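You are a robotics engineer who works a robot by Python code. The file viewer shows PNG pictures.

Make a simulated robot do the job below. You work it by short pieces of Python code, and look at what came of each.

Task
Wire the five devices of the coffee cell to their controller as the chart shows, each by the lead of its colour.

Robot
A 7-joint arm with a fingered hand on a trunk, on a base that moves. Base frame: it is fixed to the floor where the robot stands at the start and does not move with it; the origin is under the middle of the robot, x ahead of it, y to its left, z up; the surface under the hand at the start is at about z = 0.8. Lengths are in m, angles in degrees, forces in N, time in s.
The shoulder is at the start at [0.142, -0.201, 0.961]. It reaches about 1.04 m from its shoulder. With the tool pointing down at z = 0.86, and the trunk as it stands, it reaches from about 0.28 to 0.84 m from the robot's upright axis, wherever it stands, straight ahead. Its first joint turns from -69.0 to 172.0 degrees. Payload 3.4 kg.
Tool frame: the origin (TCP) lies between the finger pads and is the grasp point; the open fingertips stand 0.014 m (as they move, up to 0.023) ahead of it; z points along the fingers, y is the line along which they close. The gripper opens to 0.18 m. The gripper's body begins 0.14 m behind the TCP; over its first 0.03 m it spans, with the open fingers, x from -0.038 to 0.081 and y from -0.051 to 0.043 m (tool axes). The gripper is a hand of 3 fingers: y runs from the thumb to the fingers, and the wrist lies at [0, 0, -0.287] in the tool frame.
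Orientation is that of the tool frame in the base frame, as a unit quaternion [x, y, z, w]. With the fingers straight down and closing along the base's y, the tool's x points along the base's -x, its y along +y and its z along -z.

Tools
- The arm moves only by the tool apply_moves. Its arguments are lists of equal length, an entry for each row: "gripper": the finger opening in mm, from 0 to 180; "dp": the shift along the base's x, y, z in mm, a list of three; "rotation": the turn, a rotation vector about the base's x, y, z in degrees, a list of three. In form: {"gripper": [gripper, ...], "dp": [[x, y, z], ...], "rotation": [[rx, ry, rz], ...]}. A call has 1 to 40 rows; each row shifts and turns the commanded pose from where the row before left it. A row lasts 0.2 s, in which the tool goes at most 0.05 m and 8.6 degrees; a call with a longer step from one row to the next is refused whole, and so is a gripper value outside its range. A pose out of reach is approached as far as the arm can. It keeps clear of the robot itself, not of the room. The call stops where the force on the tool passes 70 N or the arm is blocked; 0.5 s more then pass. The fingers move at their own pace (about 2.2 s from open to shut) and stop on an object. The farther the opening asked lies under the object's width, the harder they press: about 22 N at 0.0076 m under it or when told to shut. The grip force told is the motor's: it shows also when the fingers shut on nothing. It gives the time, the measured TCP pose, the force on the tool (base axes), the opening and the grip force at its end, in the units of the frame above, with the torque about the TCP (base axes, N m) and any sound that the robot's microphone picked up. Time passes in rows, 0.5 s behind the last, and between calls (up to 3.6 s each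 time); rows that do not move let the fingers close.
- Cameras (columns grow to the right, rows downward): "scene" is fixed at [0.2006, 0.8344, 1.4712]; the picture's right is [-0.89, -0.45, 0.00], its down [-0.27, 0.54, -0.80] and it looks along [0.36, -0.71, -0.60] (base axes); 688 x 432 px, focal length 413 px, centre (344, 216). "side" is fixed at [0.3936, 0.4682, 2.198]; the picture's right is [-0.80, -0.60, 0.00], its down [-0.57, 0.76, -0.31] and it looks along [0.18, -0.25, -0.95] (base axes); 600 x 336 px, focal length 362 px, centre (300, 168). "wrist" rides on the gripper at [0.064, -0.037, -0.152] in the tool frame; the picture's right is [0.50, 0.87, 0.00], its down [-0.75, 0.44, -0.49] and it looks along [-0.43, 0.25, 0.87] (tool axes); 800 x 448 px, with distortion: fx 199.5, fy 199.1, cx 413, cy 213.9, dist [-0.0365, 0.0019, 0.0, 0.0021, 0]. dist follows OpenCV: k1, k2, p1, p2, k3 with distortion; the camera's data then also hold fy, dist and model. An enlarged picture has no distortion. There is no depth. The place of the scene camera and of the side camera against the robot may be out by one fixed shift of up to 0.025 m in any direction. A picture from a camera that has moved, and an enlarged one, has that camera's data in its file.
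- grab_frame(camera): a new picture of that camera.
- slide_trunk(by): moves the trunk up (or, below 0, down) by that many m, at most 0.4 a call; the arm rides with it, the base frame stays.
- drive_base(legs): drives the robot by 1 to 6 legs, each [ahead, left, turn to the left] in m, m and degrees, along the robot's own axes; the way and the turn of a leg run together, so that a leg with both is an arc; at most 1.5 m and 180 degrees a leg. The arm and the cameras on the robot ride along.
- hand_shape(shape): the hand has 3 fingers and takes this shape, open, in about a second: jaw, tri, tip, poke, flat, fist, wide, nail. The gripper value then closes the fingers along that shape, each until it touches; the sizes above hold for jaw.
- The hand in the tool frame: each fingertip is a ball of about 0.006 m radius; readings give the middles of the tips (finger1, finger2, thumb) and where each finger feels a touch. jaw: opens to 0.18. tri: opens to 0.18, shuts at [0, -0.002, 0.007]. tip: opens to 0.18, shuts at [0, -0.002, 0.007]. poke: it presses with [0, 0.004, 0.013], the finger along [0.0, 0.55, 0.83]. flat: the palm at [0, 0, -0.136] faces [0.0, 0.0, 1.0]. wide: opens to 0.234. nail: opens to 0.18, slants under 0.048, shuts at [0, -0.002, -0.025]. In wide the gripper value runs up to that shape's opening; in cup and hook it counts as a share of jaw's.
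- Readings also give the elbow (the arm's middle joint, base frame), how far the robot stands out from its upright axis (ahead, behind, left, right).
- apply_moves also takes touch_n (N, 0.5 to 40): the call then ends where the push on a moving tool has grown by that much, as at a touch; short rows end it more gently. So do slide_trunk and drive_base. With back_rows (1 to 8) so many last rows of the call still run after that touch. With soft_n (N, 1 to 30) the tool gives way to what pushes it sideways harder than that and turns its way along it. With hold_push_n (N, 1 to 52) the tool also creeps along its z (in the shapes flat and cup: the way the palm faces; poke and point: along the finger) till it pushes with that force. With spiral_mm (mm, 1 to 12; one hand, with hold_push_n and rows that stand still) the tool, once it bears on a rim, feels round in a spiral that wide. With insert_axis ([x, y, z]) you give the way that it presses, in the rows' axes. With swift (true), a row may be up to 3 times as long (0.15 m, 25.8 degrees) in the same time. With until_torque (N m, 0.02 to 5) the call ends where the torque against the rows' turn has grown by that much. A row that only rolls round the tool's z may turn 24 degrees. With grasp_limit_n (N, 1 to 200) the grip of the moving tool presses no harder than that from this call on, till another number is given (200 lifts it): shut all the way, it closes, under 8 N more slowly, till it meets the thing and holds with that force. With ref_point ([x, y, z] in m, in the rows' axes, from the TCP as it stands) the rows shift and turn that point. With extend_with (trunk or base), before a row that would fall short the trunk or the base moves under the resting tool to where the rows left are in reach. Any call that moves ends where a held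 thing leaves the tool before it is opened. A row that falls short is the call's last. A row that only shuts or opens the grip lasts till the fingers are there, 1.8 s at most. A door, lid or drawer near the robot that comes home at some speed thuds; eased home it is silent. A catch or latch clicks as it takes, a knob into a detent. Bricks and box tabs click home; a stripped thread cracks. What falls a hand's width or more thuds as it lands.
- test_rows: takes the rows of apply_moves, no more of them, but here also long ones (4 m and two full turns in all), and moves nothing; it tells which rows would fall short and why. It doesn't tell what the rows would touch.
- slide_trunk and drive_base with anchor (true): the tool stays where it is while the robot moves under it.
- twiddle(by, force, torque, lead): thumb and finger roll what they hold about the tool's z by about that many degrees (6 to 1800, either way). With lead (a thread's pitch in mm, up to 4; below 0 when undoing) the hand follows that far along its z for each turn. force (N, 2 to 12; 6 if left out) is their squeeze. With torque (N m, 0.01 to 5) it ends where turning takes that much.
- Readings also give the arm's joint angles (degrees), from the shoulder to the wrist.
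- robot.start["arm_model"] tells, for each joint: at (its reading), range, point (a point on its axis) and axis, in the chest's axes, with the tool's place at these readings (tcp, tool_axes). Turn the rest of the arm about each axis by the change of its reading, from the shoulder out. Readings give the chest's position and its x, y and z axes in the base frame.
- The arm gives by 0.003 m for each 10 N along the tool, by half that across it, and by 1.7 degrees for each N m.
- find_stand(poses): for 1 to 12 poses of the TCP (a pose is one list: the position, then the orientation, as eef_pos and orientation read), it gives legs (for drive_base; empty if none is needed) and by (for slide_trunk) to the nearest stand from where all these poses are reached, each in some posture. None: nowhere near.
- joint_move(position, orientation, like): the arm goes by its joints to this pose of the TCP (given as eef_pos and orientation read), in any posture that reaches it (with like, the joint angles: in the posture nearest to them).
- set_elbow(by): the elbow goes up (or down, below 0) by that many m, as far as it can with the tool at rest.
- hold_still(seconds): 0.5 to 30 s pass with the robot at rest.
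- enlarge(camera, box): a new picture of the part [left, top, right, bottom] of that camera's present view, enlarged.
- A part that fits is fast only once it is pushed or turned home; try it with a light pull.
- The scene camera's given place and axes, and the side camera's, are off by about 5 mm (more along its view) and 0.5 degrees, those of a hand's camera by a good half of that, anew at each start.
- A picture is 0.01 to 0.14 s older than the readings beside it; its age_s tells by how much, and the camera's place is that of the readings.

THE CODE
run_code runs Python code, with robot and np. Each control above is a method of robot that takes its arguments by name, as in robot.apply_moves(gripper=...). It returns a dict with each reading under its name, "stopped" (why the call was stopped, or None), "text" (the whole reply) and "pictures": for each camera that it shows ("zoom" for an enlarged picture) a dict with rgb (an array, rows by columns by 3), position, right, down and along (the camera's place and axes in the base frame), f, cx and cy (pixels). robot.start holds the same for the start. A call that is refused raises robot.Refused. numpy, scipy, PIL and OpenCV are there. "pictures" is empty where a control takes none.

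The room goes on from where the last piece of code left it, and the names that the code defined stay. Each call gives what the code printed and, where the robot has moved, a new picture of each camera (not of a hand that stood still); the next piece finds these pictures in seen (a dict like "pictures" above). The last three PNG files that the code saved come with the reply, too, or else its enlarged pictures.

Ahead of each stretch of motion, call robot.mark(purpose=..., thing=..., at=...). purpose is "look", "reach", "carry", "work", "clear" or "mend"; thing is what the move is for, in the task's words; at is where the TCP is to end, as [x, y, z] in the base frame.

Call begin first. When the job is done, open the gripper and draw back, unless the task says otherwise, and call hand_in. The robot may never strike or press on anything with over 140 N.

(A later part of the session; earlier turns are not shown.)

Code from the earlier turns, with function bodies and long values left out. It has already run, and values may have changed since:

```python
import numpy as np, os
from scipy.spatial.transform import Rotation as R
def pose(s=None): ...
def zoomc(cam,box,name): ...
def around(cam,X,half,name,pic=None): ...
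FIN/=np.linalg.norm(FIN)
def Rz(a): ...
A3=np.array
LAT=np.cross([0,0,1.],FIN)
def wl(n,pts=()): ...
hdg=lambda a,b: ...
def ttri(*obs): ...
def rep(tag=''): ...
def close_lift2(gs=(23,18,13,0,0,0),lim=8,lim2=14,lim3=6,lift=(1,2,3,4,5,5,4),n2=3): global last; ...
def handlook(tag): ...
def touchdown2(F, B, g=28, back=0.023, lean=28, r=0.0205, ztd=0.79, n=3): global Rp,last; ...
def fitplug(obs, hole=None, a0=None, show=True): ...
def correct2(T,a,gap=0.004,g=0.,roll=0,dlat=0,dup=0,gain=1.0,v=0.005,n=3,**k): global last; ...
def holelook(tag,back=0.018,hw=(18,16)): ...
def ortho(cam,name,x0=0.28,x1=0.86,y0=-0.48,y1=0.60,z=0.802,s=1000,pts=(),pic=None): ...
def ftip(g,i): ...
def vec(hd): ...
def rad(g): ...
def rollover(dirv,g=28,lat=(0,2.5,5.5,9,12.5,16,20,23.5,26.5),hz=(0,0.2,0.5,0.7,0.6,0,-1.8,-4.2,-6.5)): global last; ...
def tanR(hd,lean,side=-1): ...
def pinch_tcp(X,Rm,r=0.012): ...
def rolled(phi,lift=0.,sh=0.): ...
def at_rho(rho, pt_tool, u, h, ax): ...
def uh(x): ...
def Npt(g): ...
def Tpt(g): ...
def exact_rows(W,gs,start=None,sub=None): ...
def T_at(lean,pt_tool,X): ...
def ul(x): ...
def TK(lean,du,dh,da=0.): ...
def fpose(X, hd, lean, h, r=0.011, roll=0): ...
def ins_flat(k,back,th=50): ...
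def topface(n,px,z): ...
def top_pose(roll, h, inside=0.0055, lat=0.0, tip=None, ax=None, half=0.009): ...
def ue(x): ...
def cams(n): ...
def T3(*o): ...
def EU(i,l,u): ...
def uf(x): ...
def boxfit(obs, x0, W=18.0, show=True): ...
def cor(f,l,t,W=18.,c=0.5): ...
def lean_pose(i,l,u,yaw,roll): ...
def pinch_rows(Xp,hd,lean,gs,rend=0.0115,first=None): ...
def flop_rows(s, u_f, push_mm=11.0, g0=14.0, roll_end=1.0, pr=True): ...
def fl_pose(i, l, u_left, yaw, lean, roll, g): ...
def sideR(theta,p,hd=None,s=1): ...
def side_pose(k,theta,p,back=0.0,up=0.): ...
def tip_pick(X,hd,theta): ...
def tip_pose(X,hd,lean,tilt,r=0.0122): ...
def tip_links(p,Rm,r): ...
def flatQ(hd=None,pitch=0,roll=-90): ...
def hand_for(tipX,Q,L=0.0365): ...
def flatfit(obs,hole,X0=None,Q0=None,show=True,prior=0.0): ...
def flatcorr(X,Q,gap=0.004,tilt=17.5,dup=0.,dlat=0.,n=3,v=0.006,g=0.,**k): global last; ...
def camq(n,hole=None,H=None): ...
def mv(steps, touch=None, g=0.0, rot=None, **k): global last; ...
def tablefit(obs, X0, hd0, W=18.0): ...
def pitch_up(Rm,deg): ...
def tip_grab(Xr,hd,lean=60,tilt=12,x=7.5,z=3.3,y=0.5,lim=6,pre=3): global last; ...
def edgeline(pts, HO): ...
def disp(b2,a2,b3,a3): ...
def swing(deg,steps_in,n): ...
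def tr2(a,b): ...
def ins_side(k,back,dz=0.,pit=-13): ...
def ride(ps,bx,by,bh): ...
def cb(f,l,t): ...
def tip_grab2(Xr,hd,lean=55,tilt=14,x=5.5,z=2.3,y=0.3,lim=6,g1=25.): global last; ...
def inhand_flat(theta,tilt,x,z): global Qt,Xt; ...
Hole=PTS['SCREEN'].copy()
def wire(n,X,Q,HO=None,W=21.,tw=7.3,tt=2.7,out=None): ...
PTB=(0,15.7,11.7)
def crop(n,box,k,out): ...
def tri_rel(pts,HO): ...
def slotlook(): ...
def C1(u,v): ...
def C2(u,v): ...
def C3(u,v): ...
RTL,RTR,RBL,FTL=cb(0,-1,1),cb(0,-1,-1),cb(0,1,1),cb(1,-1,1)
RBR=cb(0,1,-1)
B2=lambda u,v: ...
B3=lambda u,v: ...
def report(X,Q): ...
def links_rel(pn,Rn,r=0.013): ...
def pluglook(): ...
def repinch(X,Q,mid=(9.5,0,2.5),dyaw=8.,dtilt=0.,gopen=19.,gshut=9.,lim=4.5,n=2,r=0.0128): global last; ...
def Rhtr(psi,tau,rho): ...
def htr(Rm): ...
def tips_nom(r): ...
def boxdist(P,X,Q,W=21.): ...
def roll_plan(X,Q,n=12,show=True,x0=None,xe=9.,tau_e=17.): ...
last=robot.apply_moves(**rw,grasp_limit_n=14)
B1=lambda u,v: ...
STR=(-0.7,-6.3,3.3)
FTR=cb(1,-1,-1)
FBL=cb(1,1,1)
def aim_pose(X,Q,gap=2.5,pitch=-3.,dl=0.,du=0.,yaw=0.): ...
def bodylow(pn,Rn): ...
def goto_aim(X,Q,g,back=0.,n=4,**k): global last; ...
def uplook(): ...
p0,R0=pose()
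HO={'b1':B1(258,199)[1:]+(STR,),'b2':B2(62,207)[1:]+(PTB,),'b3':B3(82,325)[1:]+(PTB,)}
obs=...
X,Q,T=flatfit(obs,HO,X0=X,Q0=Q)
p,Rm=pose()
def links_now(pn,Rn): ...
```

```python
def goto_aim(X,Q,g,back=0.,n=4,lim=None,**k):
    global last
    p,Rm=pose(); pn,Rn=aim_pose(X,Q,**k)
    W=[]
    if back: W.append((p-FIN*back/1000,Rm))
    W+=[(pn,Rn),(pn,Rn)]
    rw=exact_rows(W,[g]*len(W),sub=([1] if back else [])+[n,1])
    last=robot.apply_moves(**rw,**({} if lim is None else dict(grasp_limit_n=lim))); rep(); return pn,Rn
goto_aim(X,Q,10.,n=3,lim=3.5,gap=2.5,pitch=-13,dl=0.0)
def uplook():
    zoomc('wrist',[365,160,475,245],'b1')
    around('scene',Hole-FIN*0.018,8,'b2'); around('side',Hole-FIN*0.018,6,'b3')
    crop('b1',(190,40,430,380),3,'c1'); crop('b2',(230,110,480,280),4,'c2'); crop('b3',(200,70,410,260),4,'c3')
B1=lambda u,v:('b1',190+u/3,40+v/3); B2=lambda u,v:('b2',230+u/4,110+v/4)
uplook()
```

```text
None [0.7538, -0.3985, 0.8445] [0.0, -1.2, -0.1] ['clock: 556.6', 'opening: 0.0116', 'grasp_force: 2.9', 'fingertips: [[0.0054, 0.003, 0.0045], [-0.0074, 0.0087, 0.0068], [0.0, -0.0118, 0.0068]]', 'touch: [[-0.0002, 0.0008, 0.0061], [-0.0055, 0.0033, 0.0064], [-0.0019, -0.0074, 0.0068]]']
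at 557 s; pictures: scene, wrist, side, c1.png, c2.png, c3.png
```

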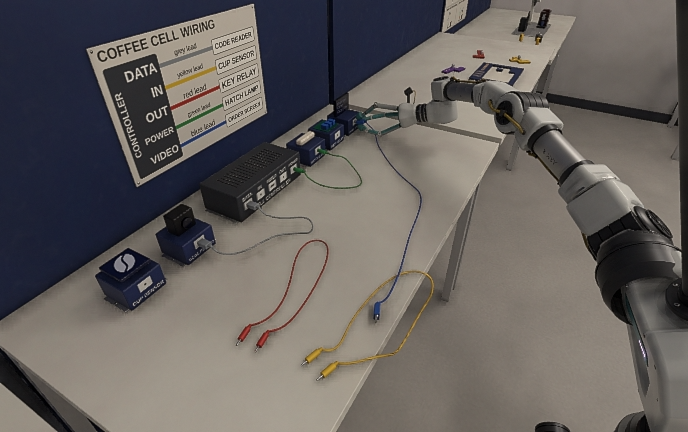

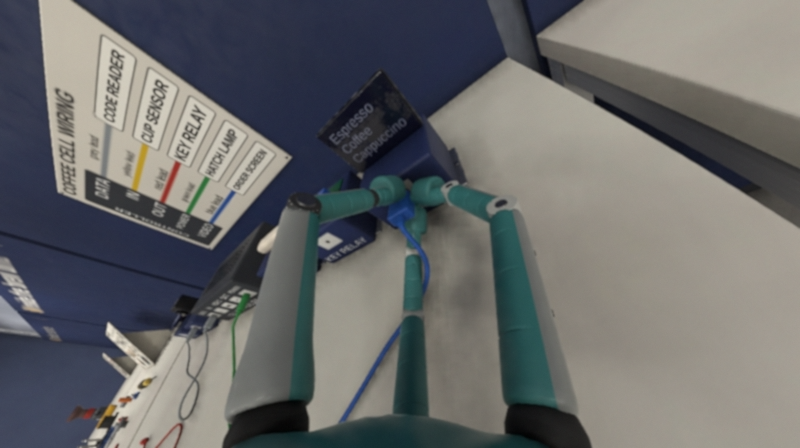

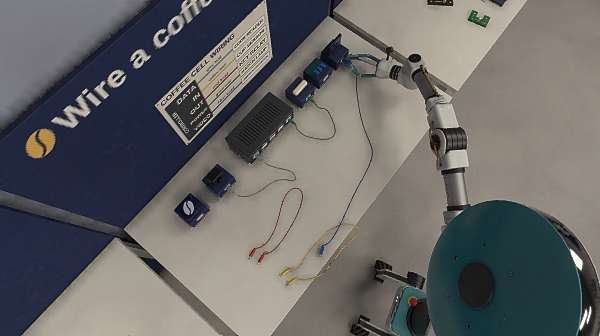

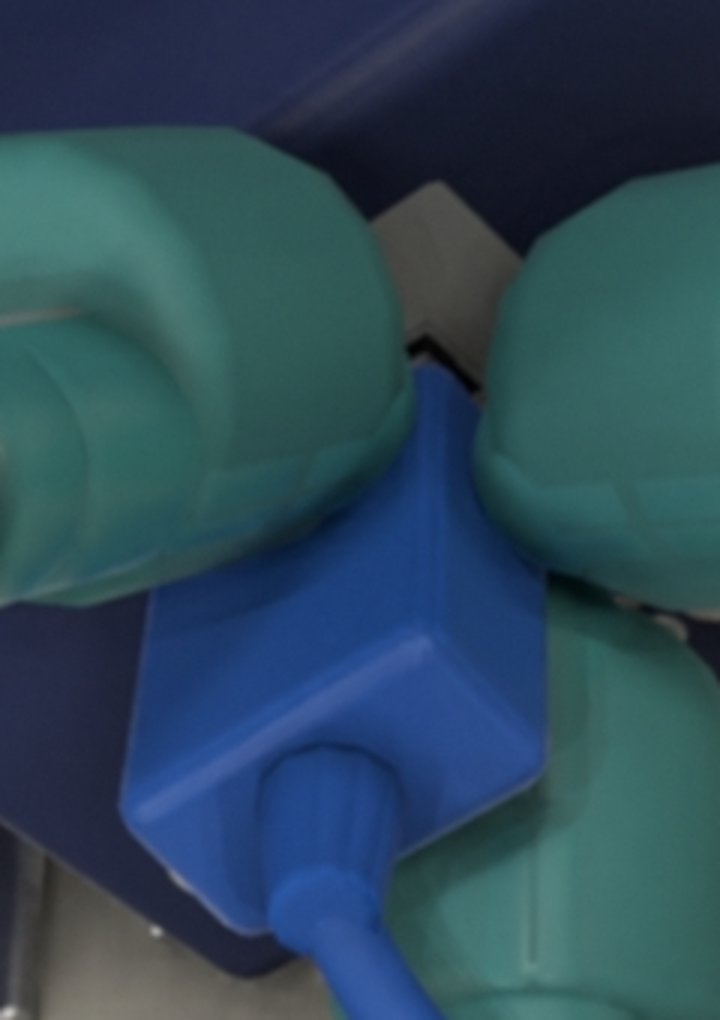

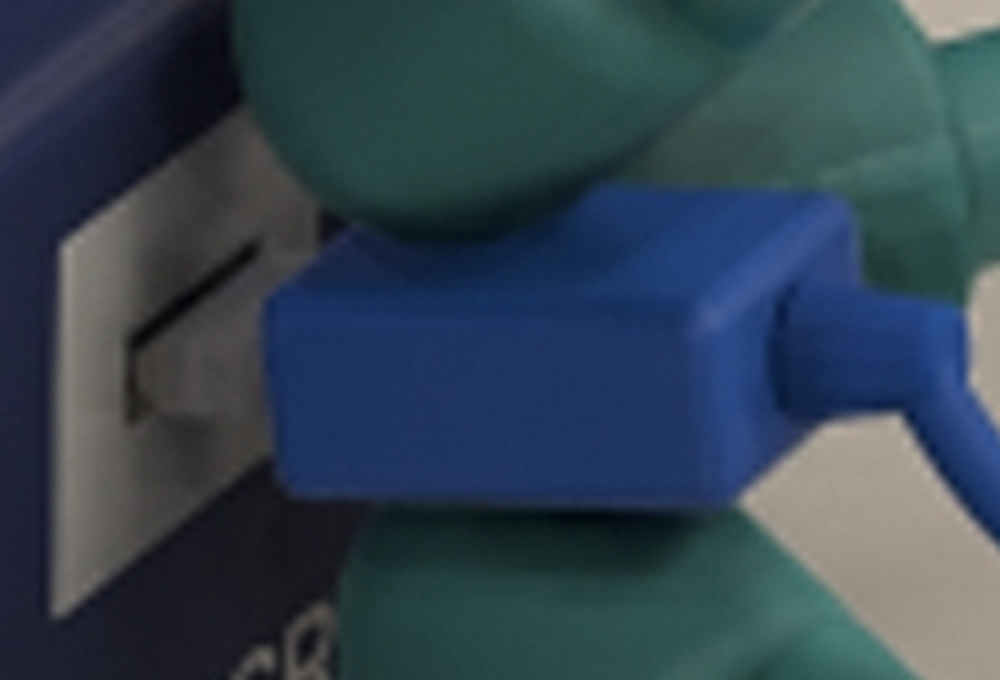

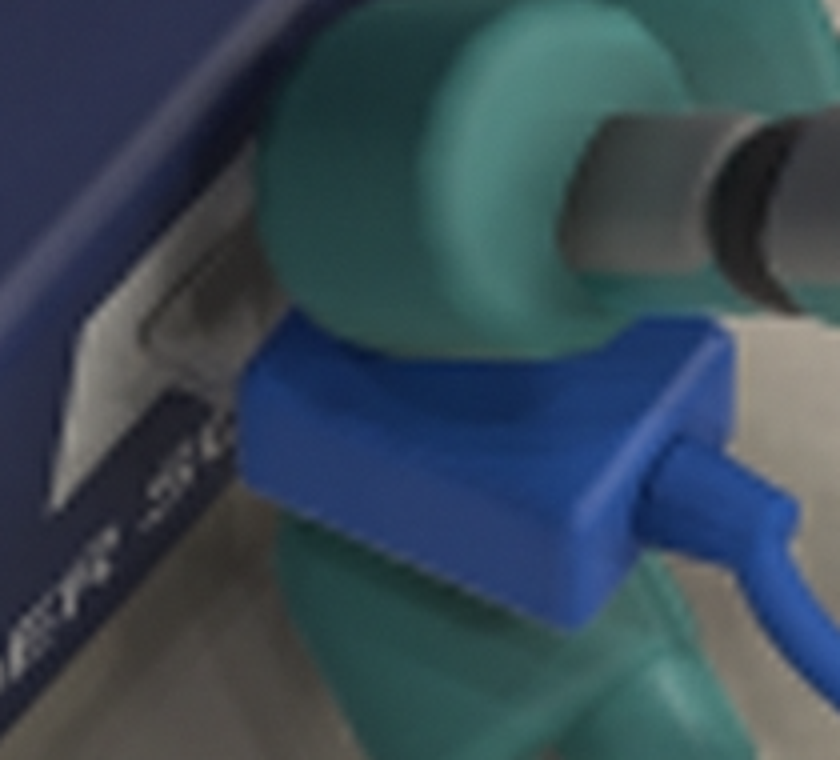

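```python
HO={'b1':B1(428,333)[1:]+(STR,),'b2':B2(62,247)[1:]+(PTB,),'b3':B3(82,325)[1:]+(PTB,)}
obs=[B1(422,645)+(RTR,),B1(541,768)+(RBR,),B1(428,368)+(FTR,),B1(130,812)+(RTL,),B1(243,930)+(RBL,),
     B2(705,318)+(RTL,),B2(845,208)+(RTR,),B2(725,502)+(RBL,),B2(275,305)+(FTL,),B2(290,490)+(FBL,),
     B3(580,520)+(RTL,),B3(728,338)+(RTR,),B3(573,625)+(RBL,),B3(250,375)+(FTL,),B3(245,478)+(FBL,)]
X,Q,T=flatfit(obs,HO,X0=X,Q0=Q); report(X,Q); print(htr(pose()[1]))
print('tip TL'); tri_rel([B2(137,378),B3(150,345)],HO)
print('slot TL'); tri_rel([B2(130,343),B3(143,335)],HO)
```

```text
tip in,left,up [-0.8  1.5  1.4] yaw 4.5 pitch -9.0 roll -85.5 rms 0.4 | moved in hand [ 2.5 -8.6  4.9] [-6.4 -3.2  9.3]
res [0.9 1.  0.6 0.3 1.  0.5 0.6 0.6 0.3 0.9 1.1 0.5 0.5 0.7 0.3]
[ 14.6   0.3 -15.1]
[14.9 11.2 -6. ]
[ 17.5 -10.3  -3.7]
corner [-1.7  8.4  2. ]
corner [-0.8 -5.5  1. ]
tilt 36.4 tool z [ 0.95  0.12 -0.28]
[  6.9357  16.036  -20.3003]
tip TL
in,left,up [-0.8  7.6  0.9] res [0.28, 0.28]
slot TL
in,left,up [-0.8  8.8  3.5] res [0.19, 0.19]
at 557 s; pictures: none, as the robot has not moved
```

```python
robot.mark(purpose="work", thing="blue lead's plug into the ORDER SCREEN socket", at=[float(v) for v in pose()[0]+FIN*0.004-A3([0,0,0.003])])
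p,Rm=pose(); ref=[float(v) for v in (T-p)]
rv=R.from_matrix(Rz(-4.)@R.from_rotvec(FIN*np.radians(-3.)).as_matrix()@R.from_rotvec(LAT*np.radians(-1.5)).as_matrix()).as_rotvec(degrees=True)
steps=[(0.3,0,-0.2),(0.6,0,-0.2),(1.0,0,-0.3),(1.0,0,-0.6),(0.9,0,-0.9),(0.7,0,-0.9),(0.5,0,-0.4),(0,0,0),(0,0,0)]
mv(steps,4,g=10.,rot=[list(rv/3)]*3+[[0,0,0]]*6,ref_point=ref,grasp_limit_n=3.5)
uplook()
```

```text
moved in,left,up [ 2.4  1.7 -2.7] F [-3.3, -1.3, 2.3] | stopped in row 8: the force on the tool changed by as much as was asked; the commanded pose now lies on the row's line, as far along as the tool got | ['grasp_force: 3.3', 'fingertips: [[0.005, 0.0024, 0.0055], [-0.0074, 0.0087, 0.0068], [0.0, -0.0118, 0.0068]]', 'touch: [[0.0005, 0.0013, 0.0057], [-0.0055, 0.0041, 0.0069], [-0.0019, -0.0082, 0.0077]]']
at 559 s; pictures: scene, wrist, side, c1.png, c2.png, c3.png
```

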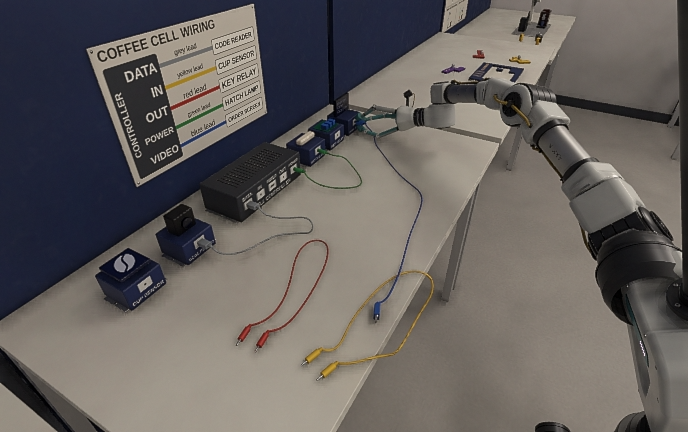

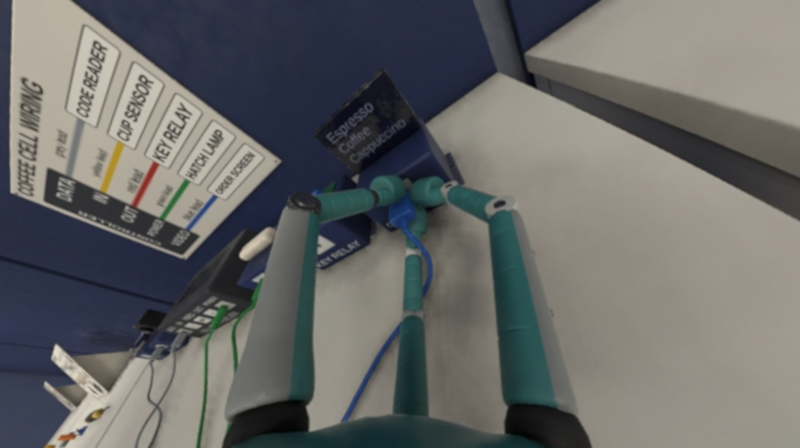

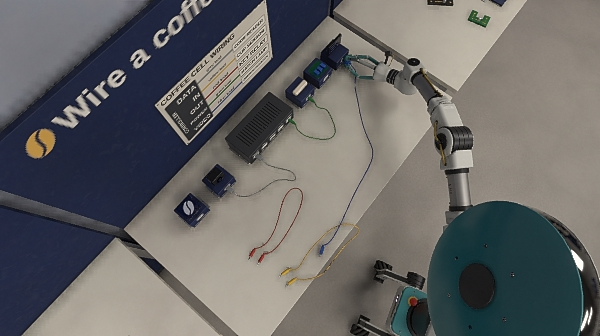

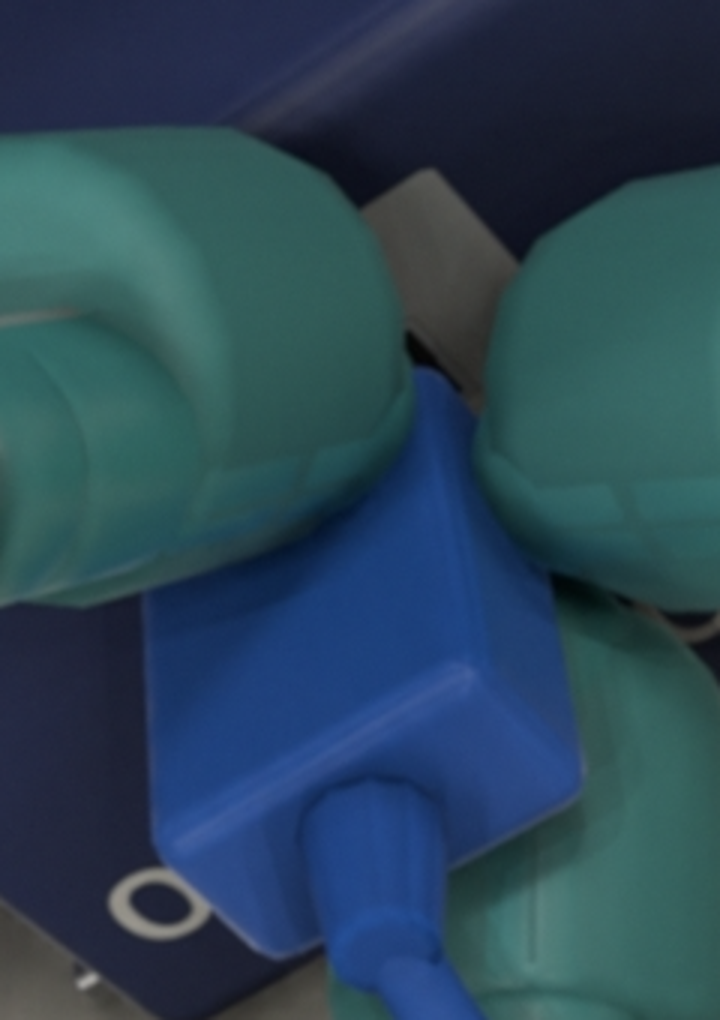

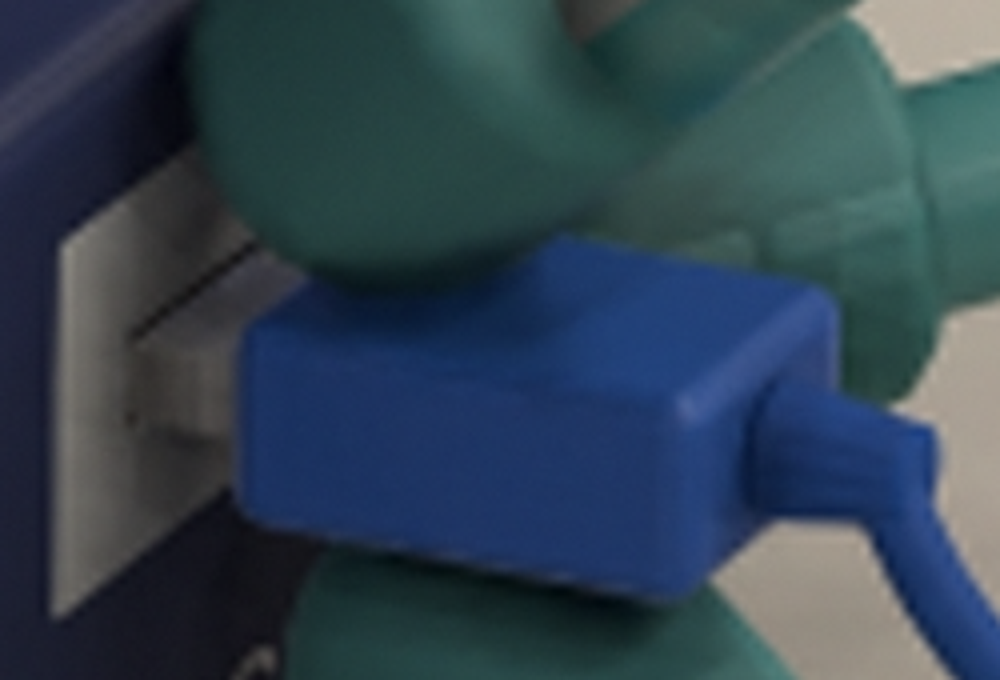

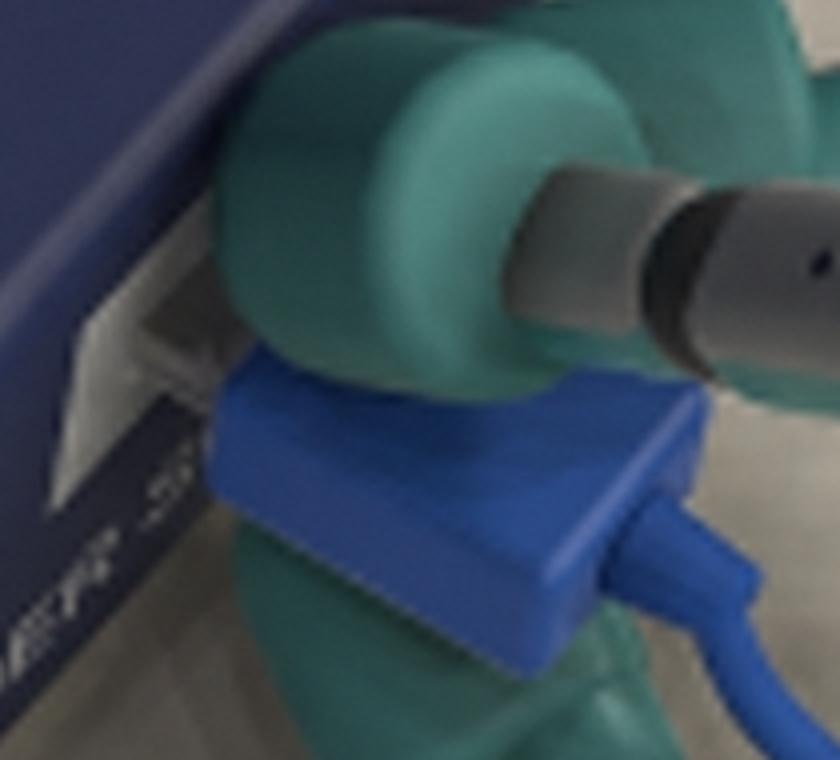

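```python
HO={'b1':B1(409,327)[1:]+(STR,),'b2':B2(62,247)[1:]+(PTB,),'b3':B3(82,325)[1:]+(PTB,)}
obs=[B1(466,674)+(RTR,),B1(578,792)+(RBR,),B1(432,373)+(FTR,),B1(165,853)+(RTL,),B1(270,952)+(RBL,),
     B2(688,408)+(RTL,),B2(826,296)+(RTR,),B2(682,596)+(RBL,),B2(250,335)+(FTL,),B2(250,517)+(FBL,),
     B3(548,577)+(RTL,),B3(703,392)+(RTR,),B3(535,672)+(RBL,),B3(225,392)+(FTL,),B3(213,485)+(FBL,)]
X,Q,T=flatfit(obs,HO,X0=X,Q0=Q); report(X,Q); print(htr(pose()[1]))
zoomc('wrist',[398,174,428,194],'a1'); crop('a1',(260,130,500,330),4,'c1')
```

```text
tip in,left,up [0.6 1.9 0.7] yaw 2.7 pitch -2.1 roll -86.1 rms 0.44 | moved in hand [ 0.9  1.5 -5.1] [-0.5 -7.  -1.8]
res [1.  1.2 0.3 0.9 1.  0.8 0.9 0.7 0.6 0.7 1.  0.7 0.6 0.8 0.4]
[ 17.   -0.8 -14.3]
[15.6 10.6 -6.3]
[ 20.4 -10.4  -3.2]
corner [-0.2  8.8  1.2]
corner [ 0.4 -5.1  0.3]
tilt 24.2 tool z [ 0.97  0.04 -0.26]
[  2.093   14.9452 -23.7737]
at 559 s; pictures: a1.png, c1.png
```

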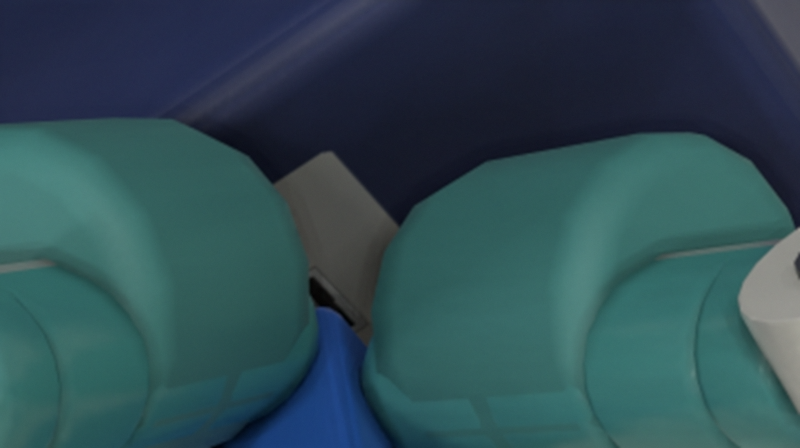

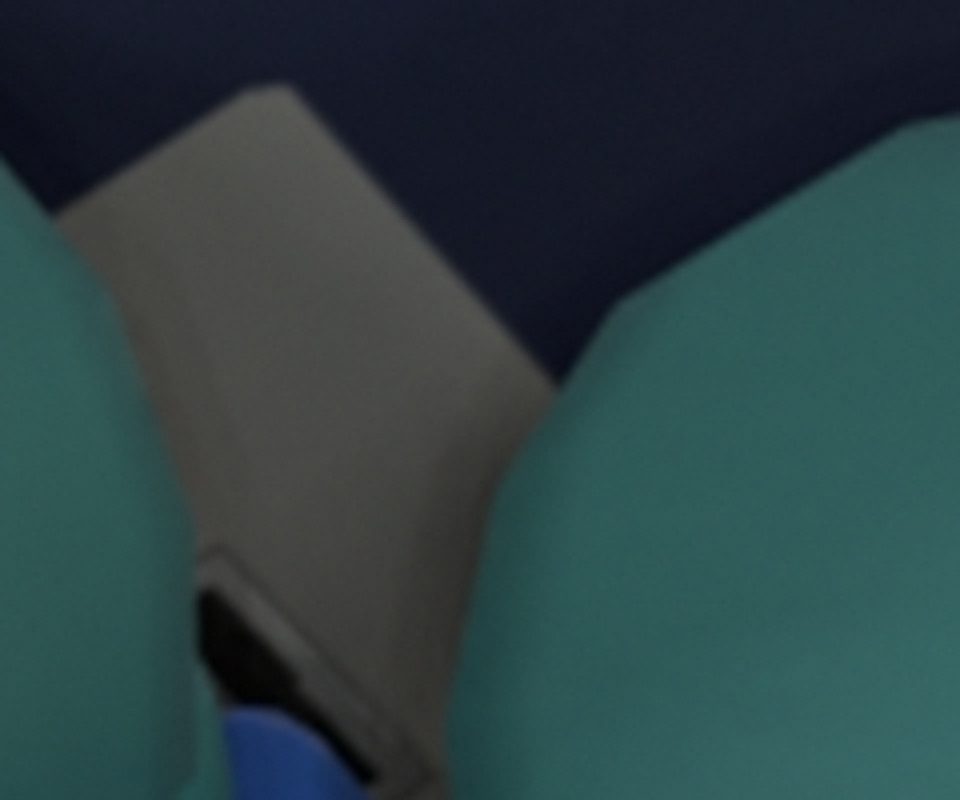

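```python
p,Rm=pose(); ref=[float(v) for v in (T-p)]
rv=R.from_matrix(Rz(-2.)@R.from_rotvec(FIN*np.radians(-2.)).as_matrix()).as_rotvec(degrees=True)
mv([(-1.5,-0.3,0.5),(-0.7,-0.8,0.6),(0,0,0),(0,0,0)],g=10.,rot=[[0,0,0],list(rv),[0,0,0],[0,0,0]],ref_point=ref,grasp_limit_n=3.5)
def gaplook():
    zoomc('wrist',[398,174,428,194],'a1'); crop('a1',(230,140,430,380),4,'c1')
    around('scene',Hole-FIN*0.018,8,'b2'); around('side',Hole-FIN*0.018,6,'b3')
    crop('b2',(230,120,340,260),7,'c2'); crop('b3',(205,80,305,210),7,'c3')
gaplook()
```

```text
moved in,left,up [-3.3 -0.  -0.1] F [-0.2, -0.8, 1.9] | None | ['mean force: [0.27, -0.11, 0.42]', 'grasp_force: 2.1', 'fingertips: [[0.005, 0.0024, 0.0055], [-0.0086, 0.0077, 0.0072], [0.0, -0.0118, 0.0068]]', 'touch: [[0.0004, -0.0004, 0.0058], [-0.007, 0.003, 0.0056], [-0.0016, -0.0078, 0.0076]]']
at 560 s; pictures: scene, wrist, side, b3.png, c2.png, c3.png
```

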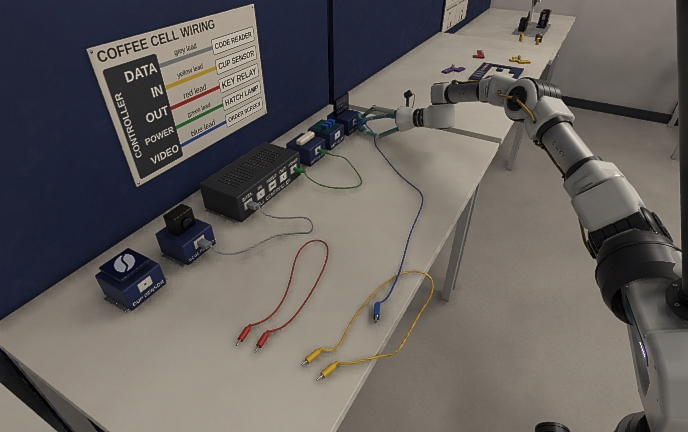

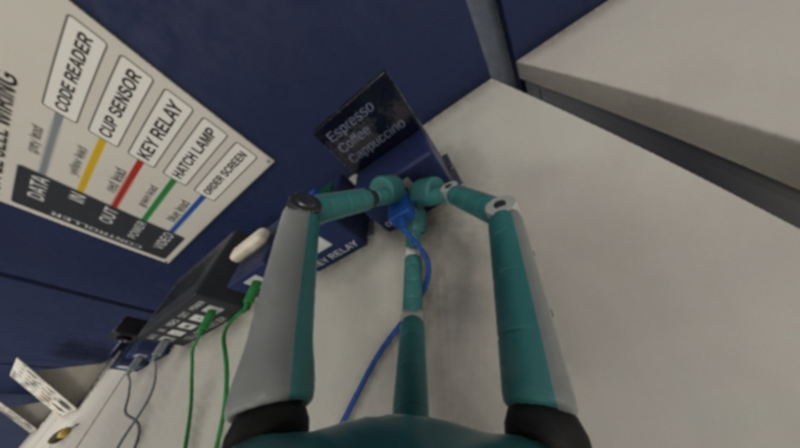

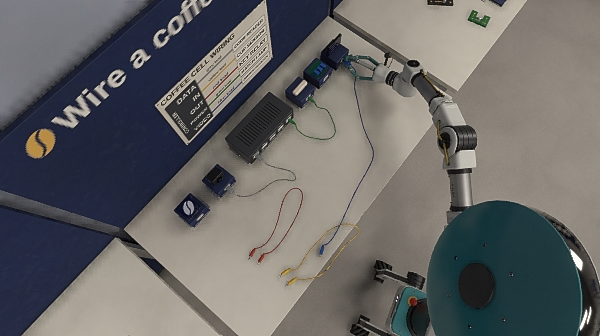

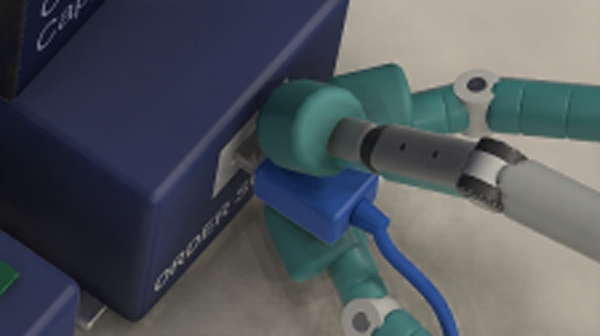

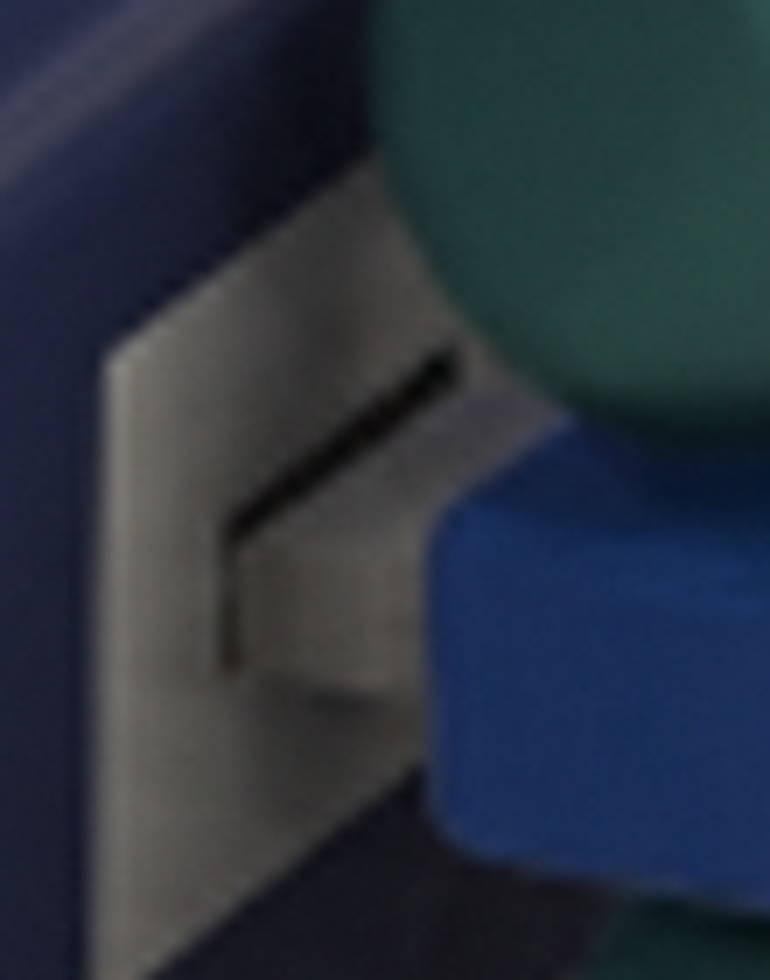

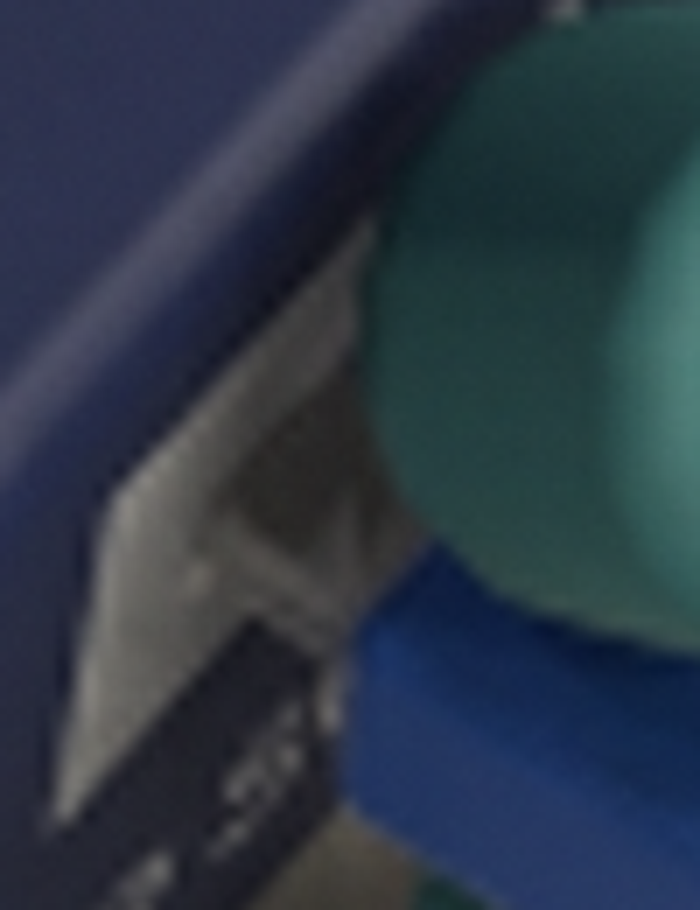

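```python
mv([(0.8,0,0.2),(0.9,0,0.1),(0.9,0,0),(0.9,0,-0.1),(0.8,0,-0.2),(0.7,0,-0.1),(0,0,0),(0,0,0)],3,g=5.,grasp_limit_n=4)
uplook()
```

```text
moved in,left,up [0.6 0.  1.7] F [-1.3, 0.3, 0.6] | stopped in row 6: the force on the tool changed by as much as was asked; the commanded pose now lies on the row's line, as far along as the tool got | ['grasp_force: 4.6', 'fingertips: [[0.005, 0.0024, 0.0055], [-0.0076, 0.0081, 0.0067], [0.0, -0.0118, 0.0068]]', 'touch: [[0.0003, 0.0008, 0.0057], [-0.0064, 0.0036, 0.0063], [-0.0019, -0.0078, 0.0079]]']
at 562 s; pictures: scene, wrist, side, c1.png, c2.png, c3.png
```

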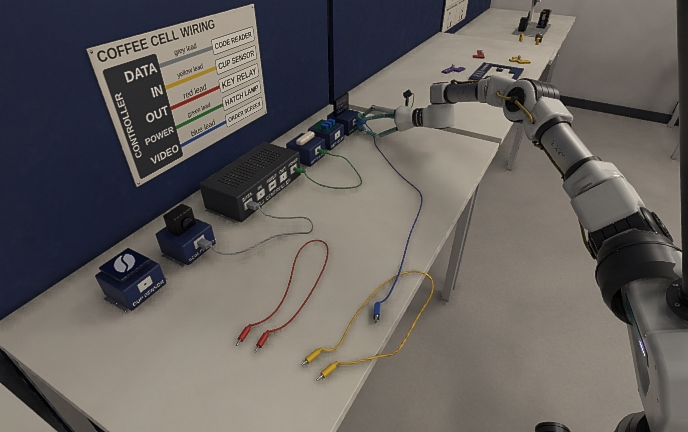

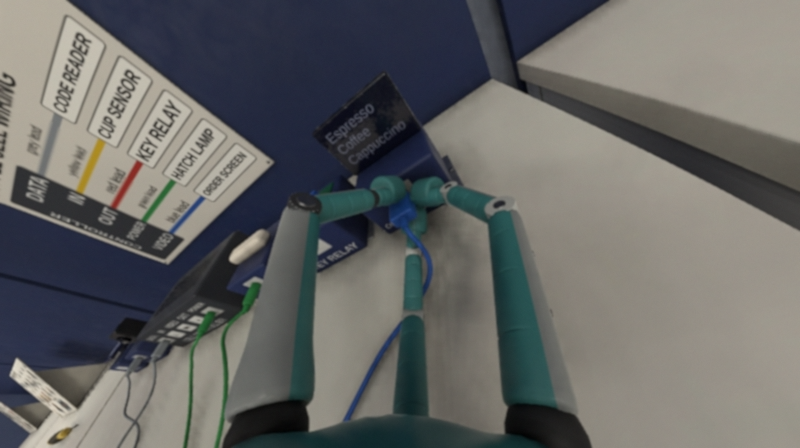

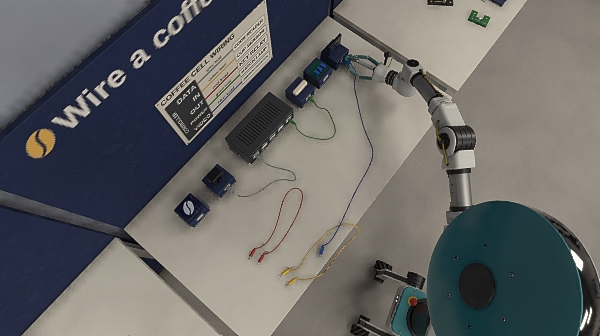

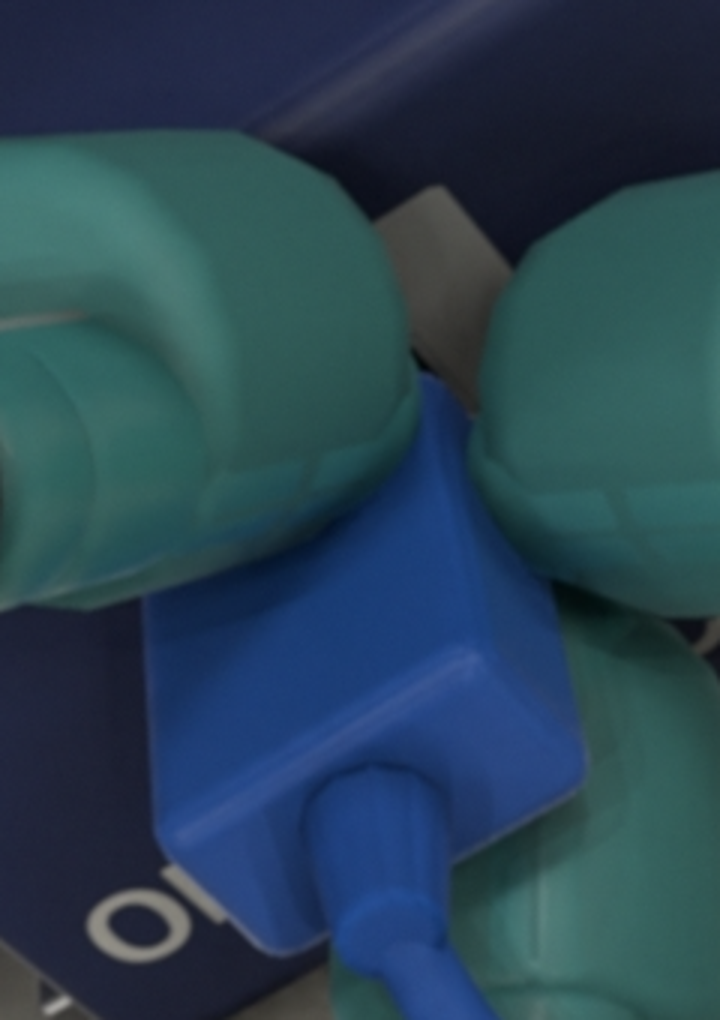

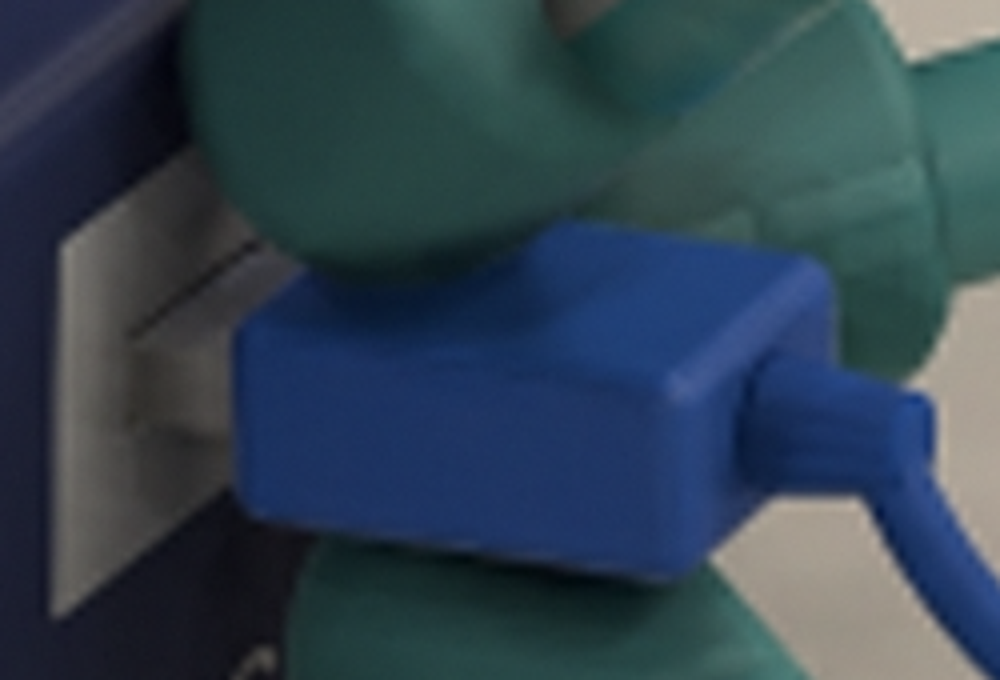

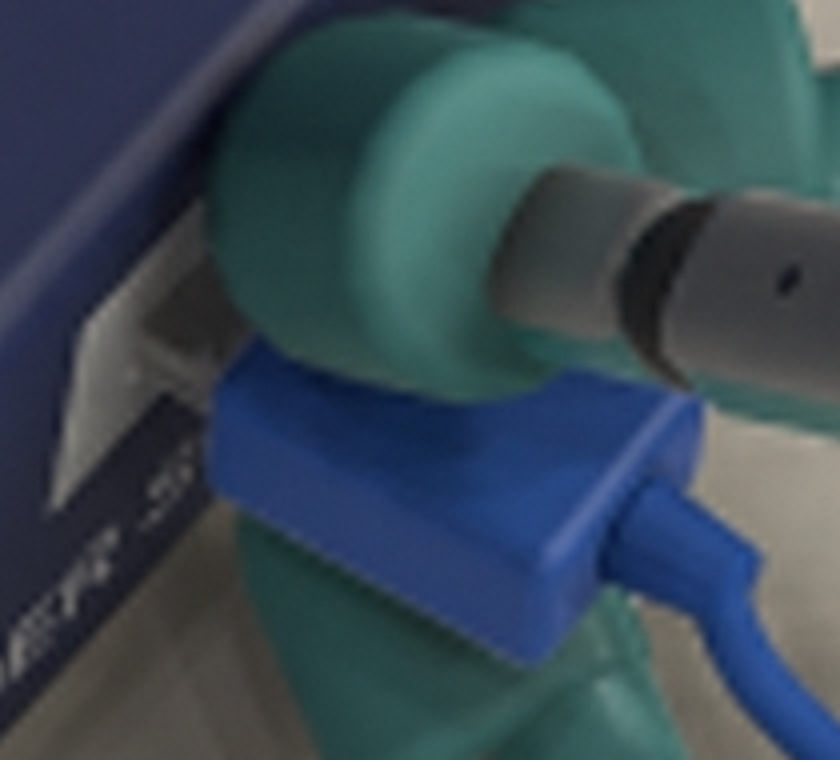

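```python
mv([(-0.9,-0.4,0),(-0.1,-0.6,0),(0.2,-0.3,0),(0.6,0,0),(0.8,0,0),(0.8,0.1,0),(0.8,0.1,-0.1),(0.8,0.1,-0.1),(0.7,0,-0.1),(0,0,0),(0,0,0)],3,g=5.,grasp_limit_n=4)
uplook()
```

```text
moved in,left,up [ 3.1 -1.7 -1.4] F [-1.8, 0.2, 2.0] | stopped in row 10: the force on the tool changed by as much as was asked; the commanded pose now lies on the row's line, as far along as the tool got | ['grasp_force: 3.6', 'fingertips: [[0.005, 0.0024, 0.0055], [-0.0076, 0.0081, 0.0067], [-0.0004, -0.0104, 0.0071]]', 'touch: [[-0.0001, 0.0008, 0.0048], [-0.0064, 0.004, 0.0059], [-0.0022, -0.0083, 0.008]]']
at 564 s; pictures: scene, wrist, side, c1.png, c2.png, c3.png
```

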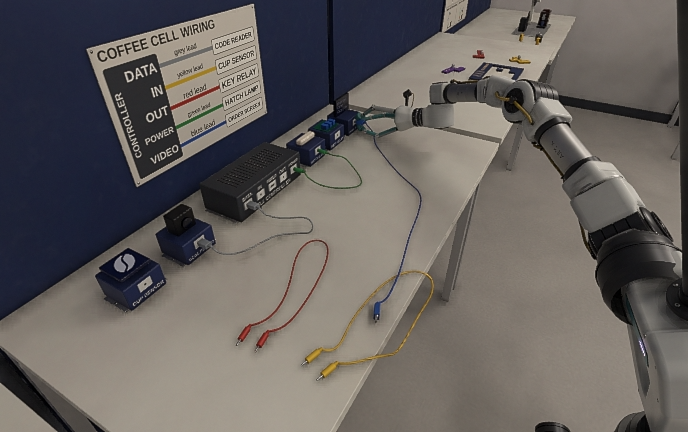

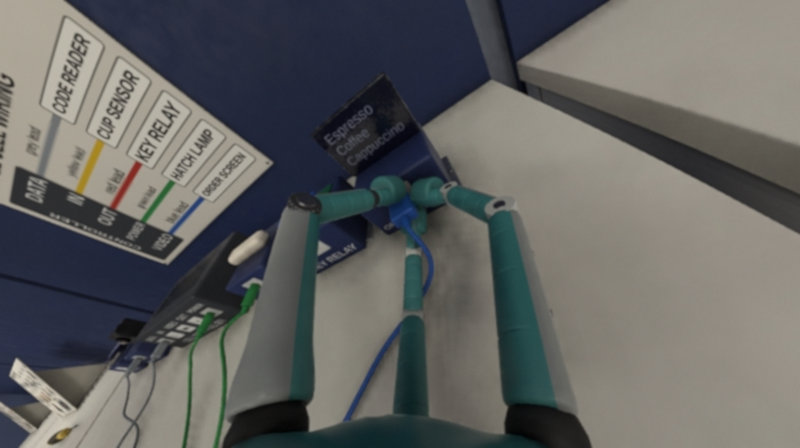

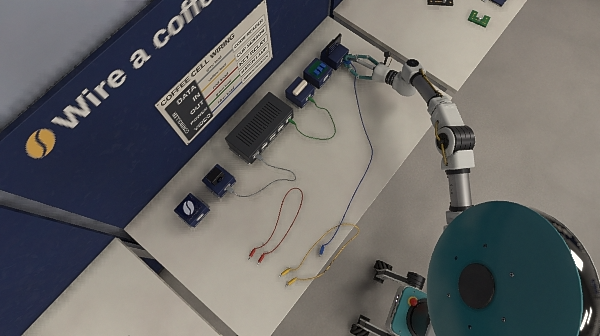

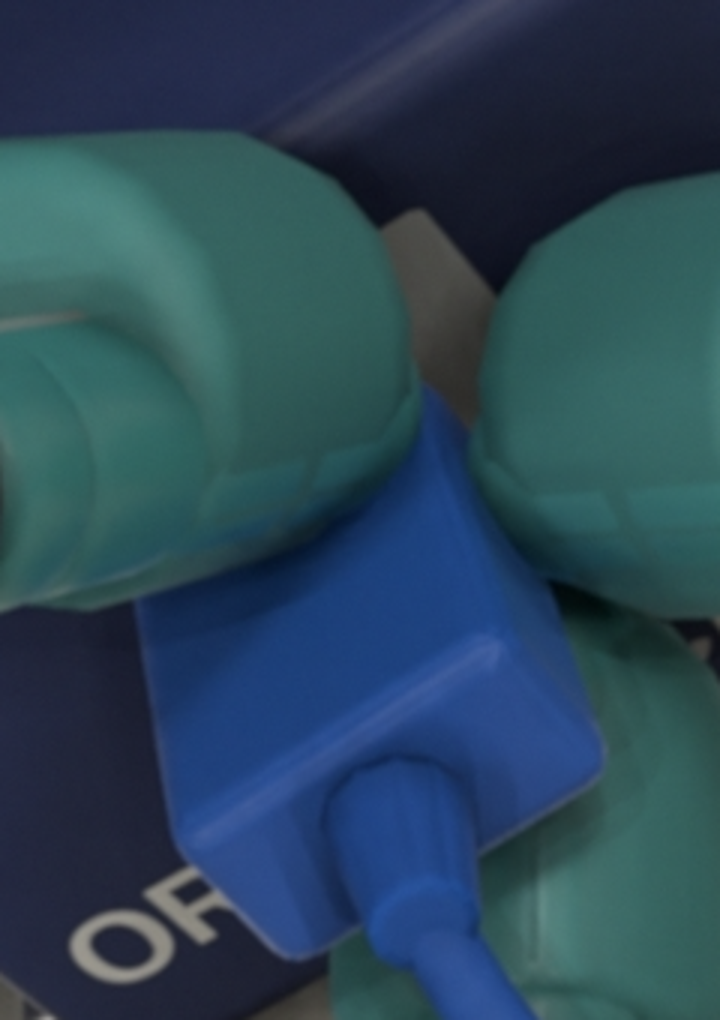

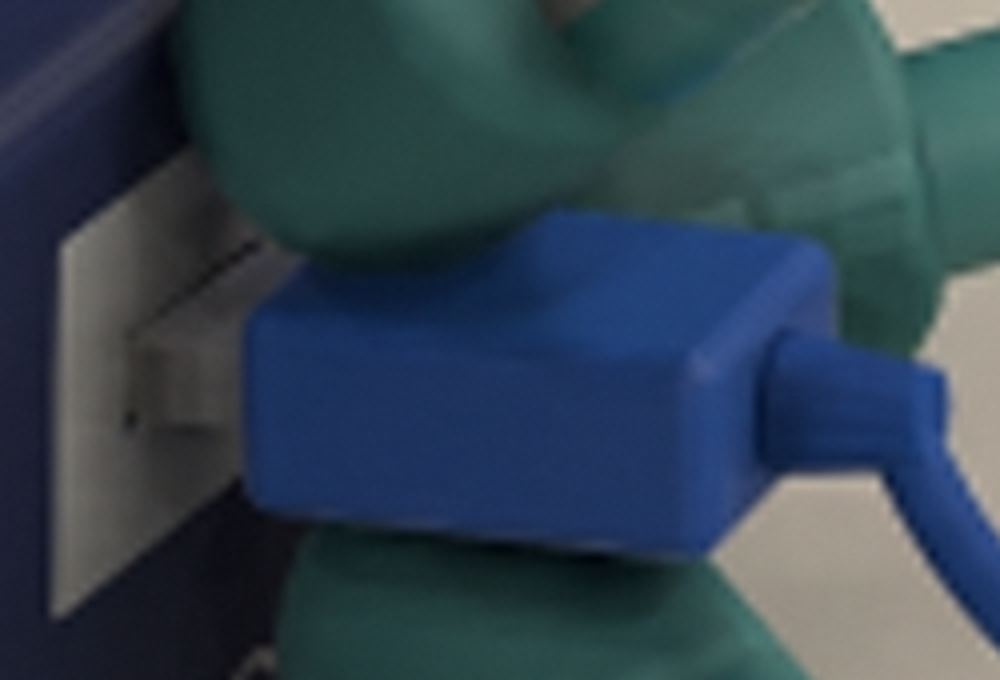

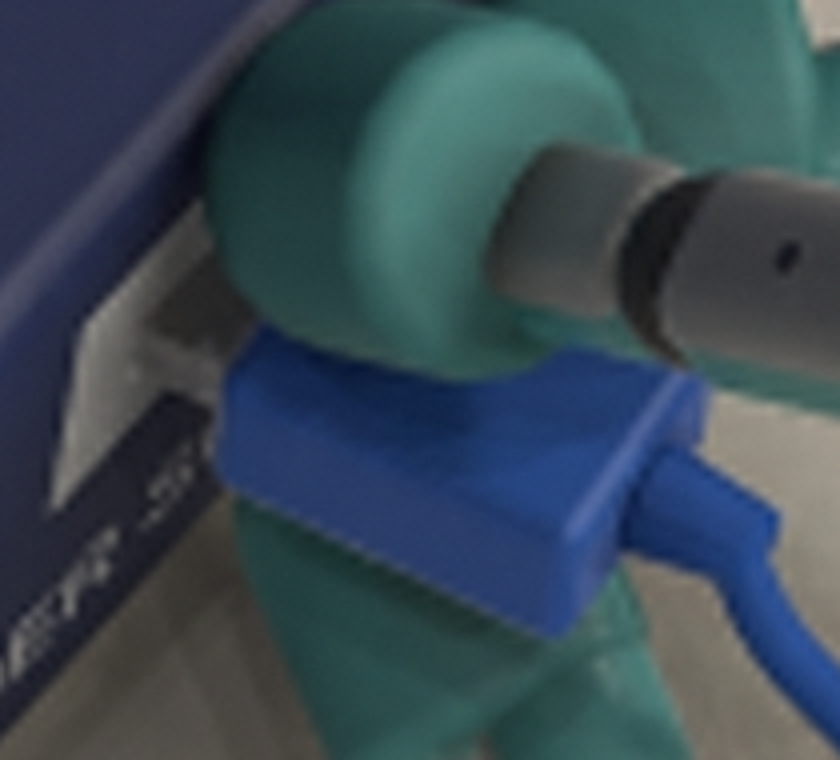

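```python
PTR=(0,-13.7,11.7)
print('plate TR'); tri_rel([('b2',230+310/4,110+60/4),('b3',200+352/4,70+35/4)],{'b2':B2(62,247)[1:]+(PTB,),'b3':B3(82,325)[1:]+(PTB,)})
HO={'b1':B1(421,205)[1:]+(PTR,),'b2':B2(62,247)[1:]+(PTB,),'b3':B3(82,325)[1:]+(PTB,)}
obs=[B1(493,645)+(RTR,),B1(600,765)+(RBR,),B1(183,842)+(RTL,),B1(290,955)+(RBL,),
     B2(697,368)+(RTL,),B2(824,250)+(RTR,),B2(697,552)+(RBL,),B2(255,327)+(FTL,),B2(258,505)+(FBL,),
     B3(572,535)+(RTL,),B3(703,380)+(RTR,),B3(560,633)+(RBL,),B3(235,382)+(FTL,),B3(222,472)+(FBL,)]
X,Q,T=flatfit(obs,HO,X0=X,Q0=Q); report(X,Q); print(htr(pose()[1]))
gaplook(); crop('b2',(230,120,340,260),7,'c2'); crop('b3',(205,80,305,210),7,'c3'); crop('a1',(230,140,430,380),4,'c1')
```

```text
plate TR
in,left,up [  0.3 -14.4  10.9] res [0.48, 0.48]
tip in,left,up [1.1 1.5 0.6] yaw 5.6 pitch -4.6 roll -85.9 rms 0.48 | moved in hand [ 0.7 -2.3  1.4] [0.2 2.5 2.9]
res [0.8 0.3 0.5 1.  0.6 0.9 0.5 0.3 0.7 1.3 1.8 0.9 0.4 0.5]
[ 15.8  -0.4 -14.8]
[15.6 10.8 -6.6]
[19.7 -8.4 -4. ]
corner [-0.   8.4  1.1]
corner [ 1.3 -5.5  0.1]
tilt 19.1 tool z [ 0.97 -0.01 -0.26]
[ -0.3645  15.1823 -25.8646]
at 564 s; pictures: c2.png, c3.png, c1.png
```

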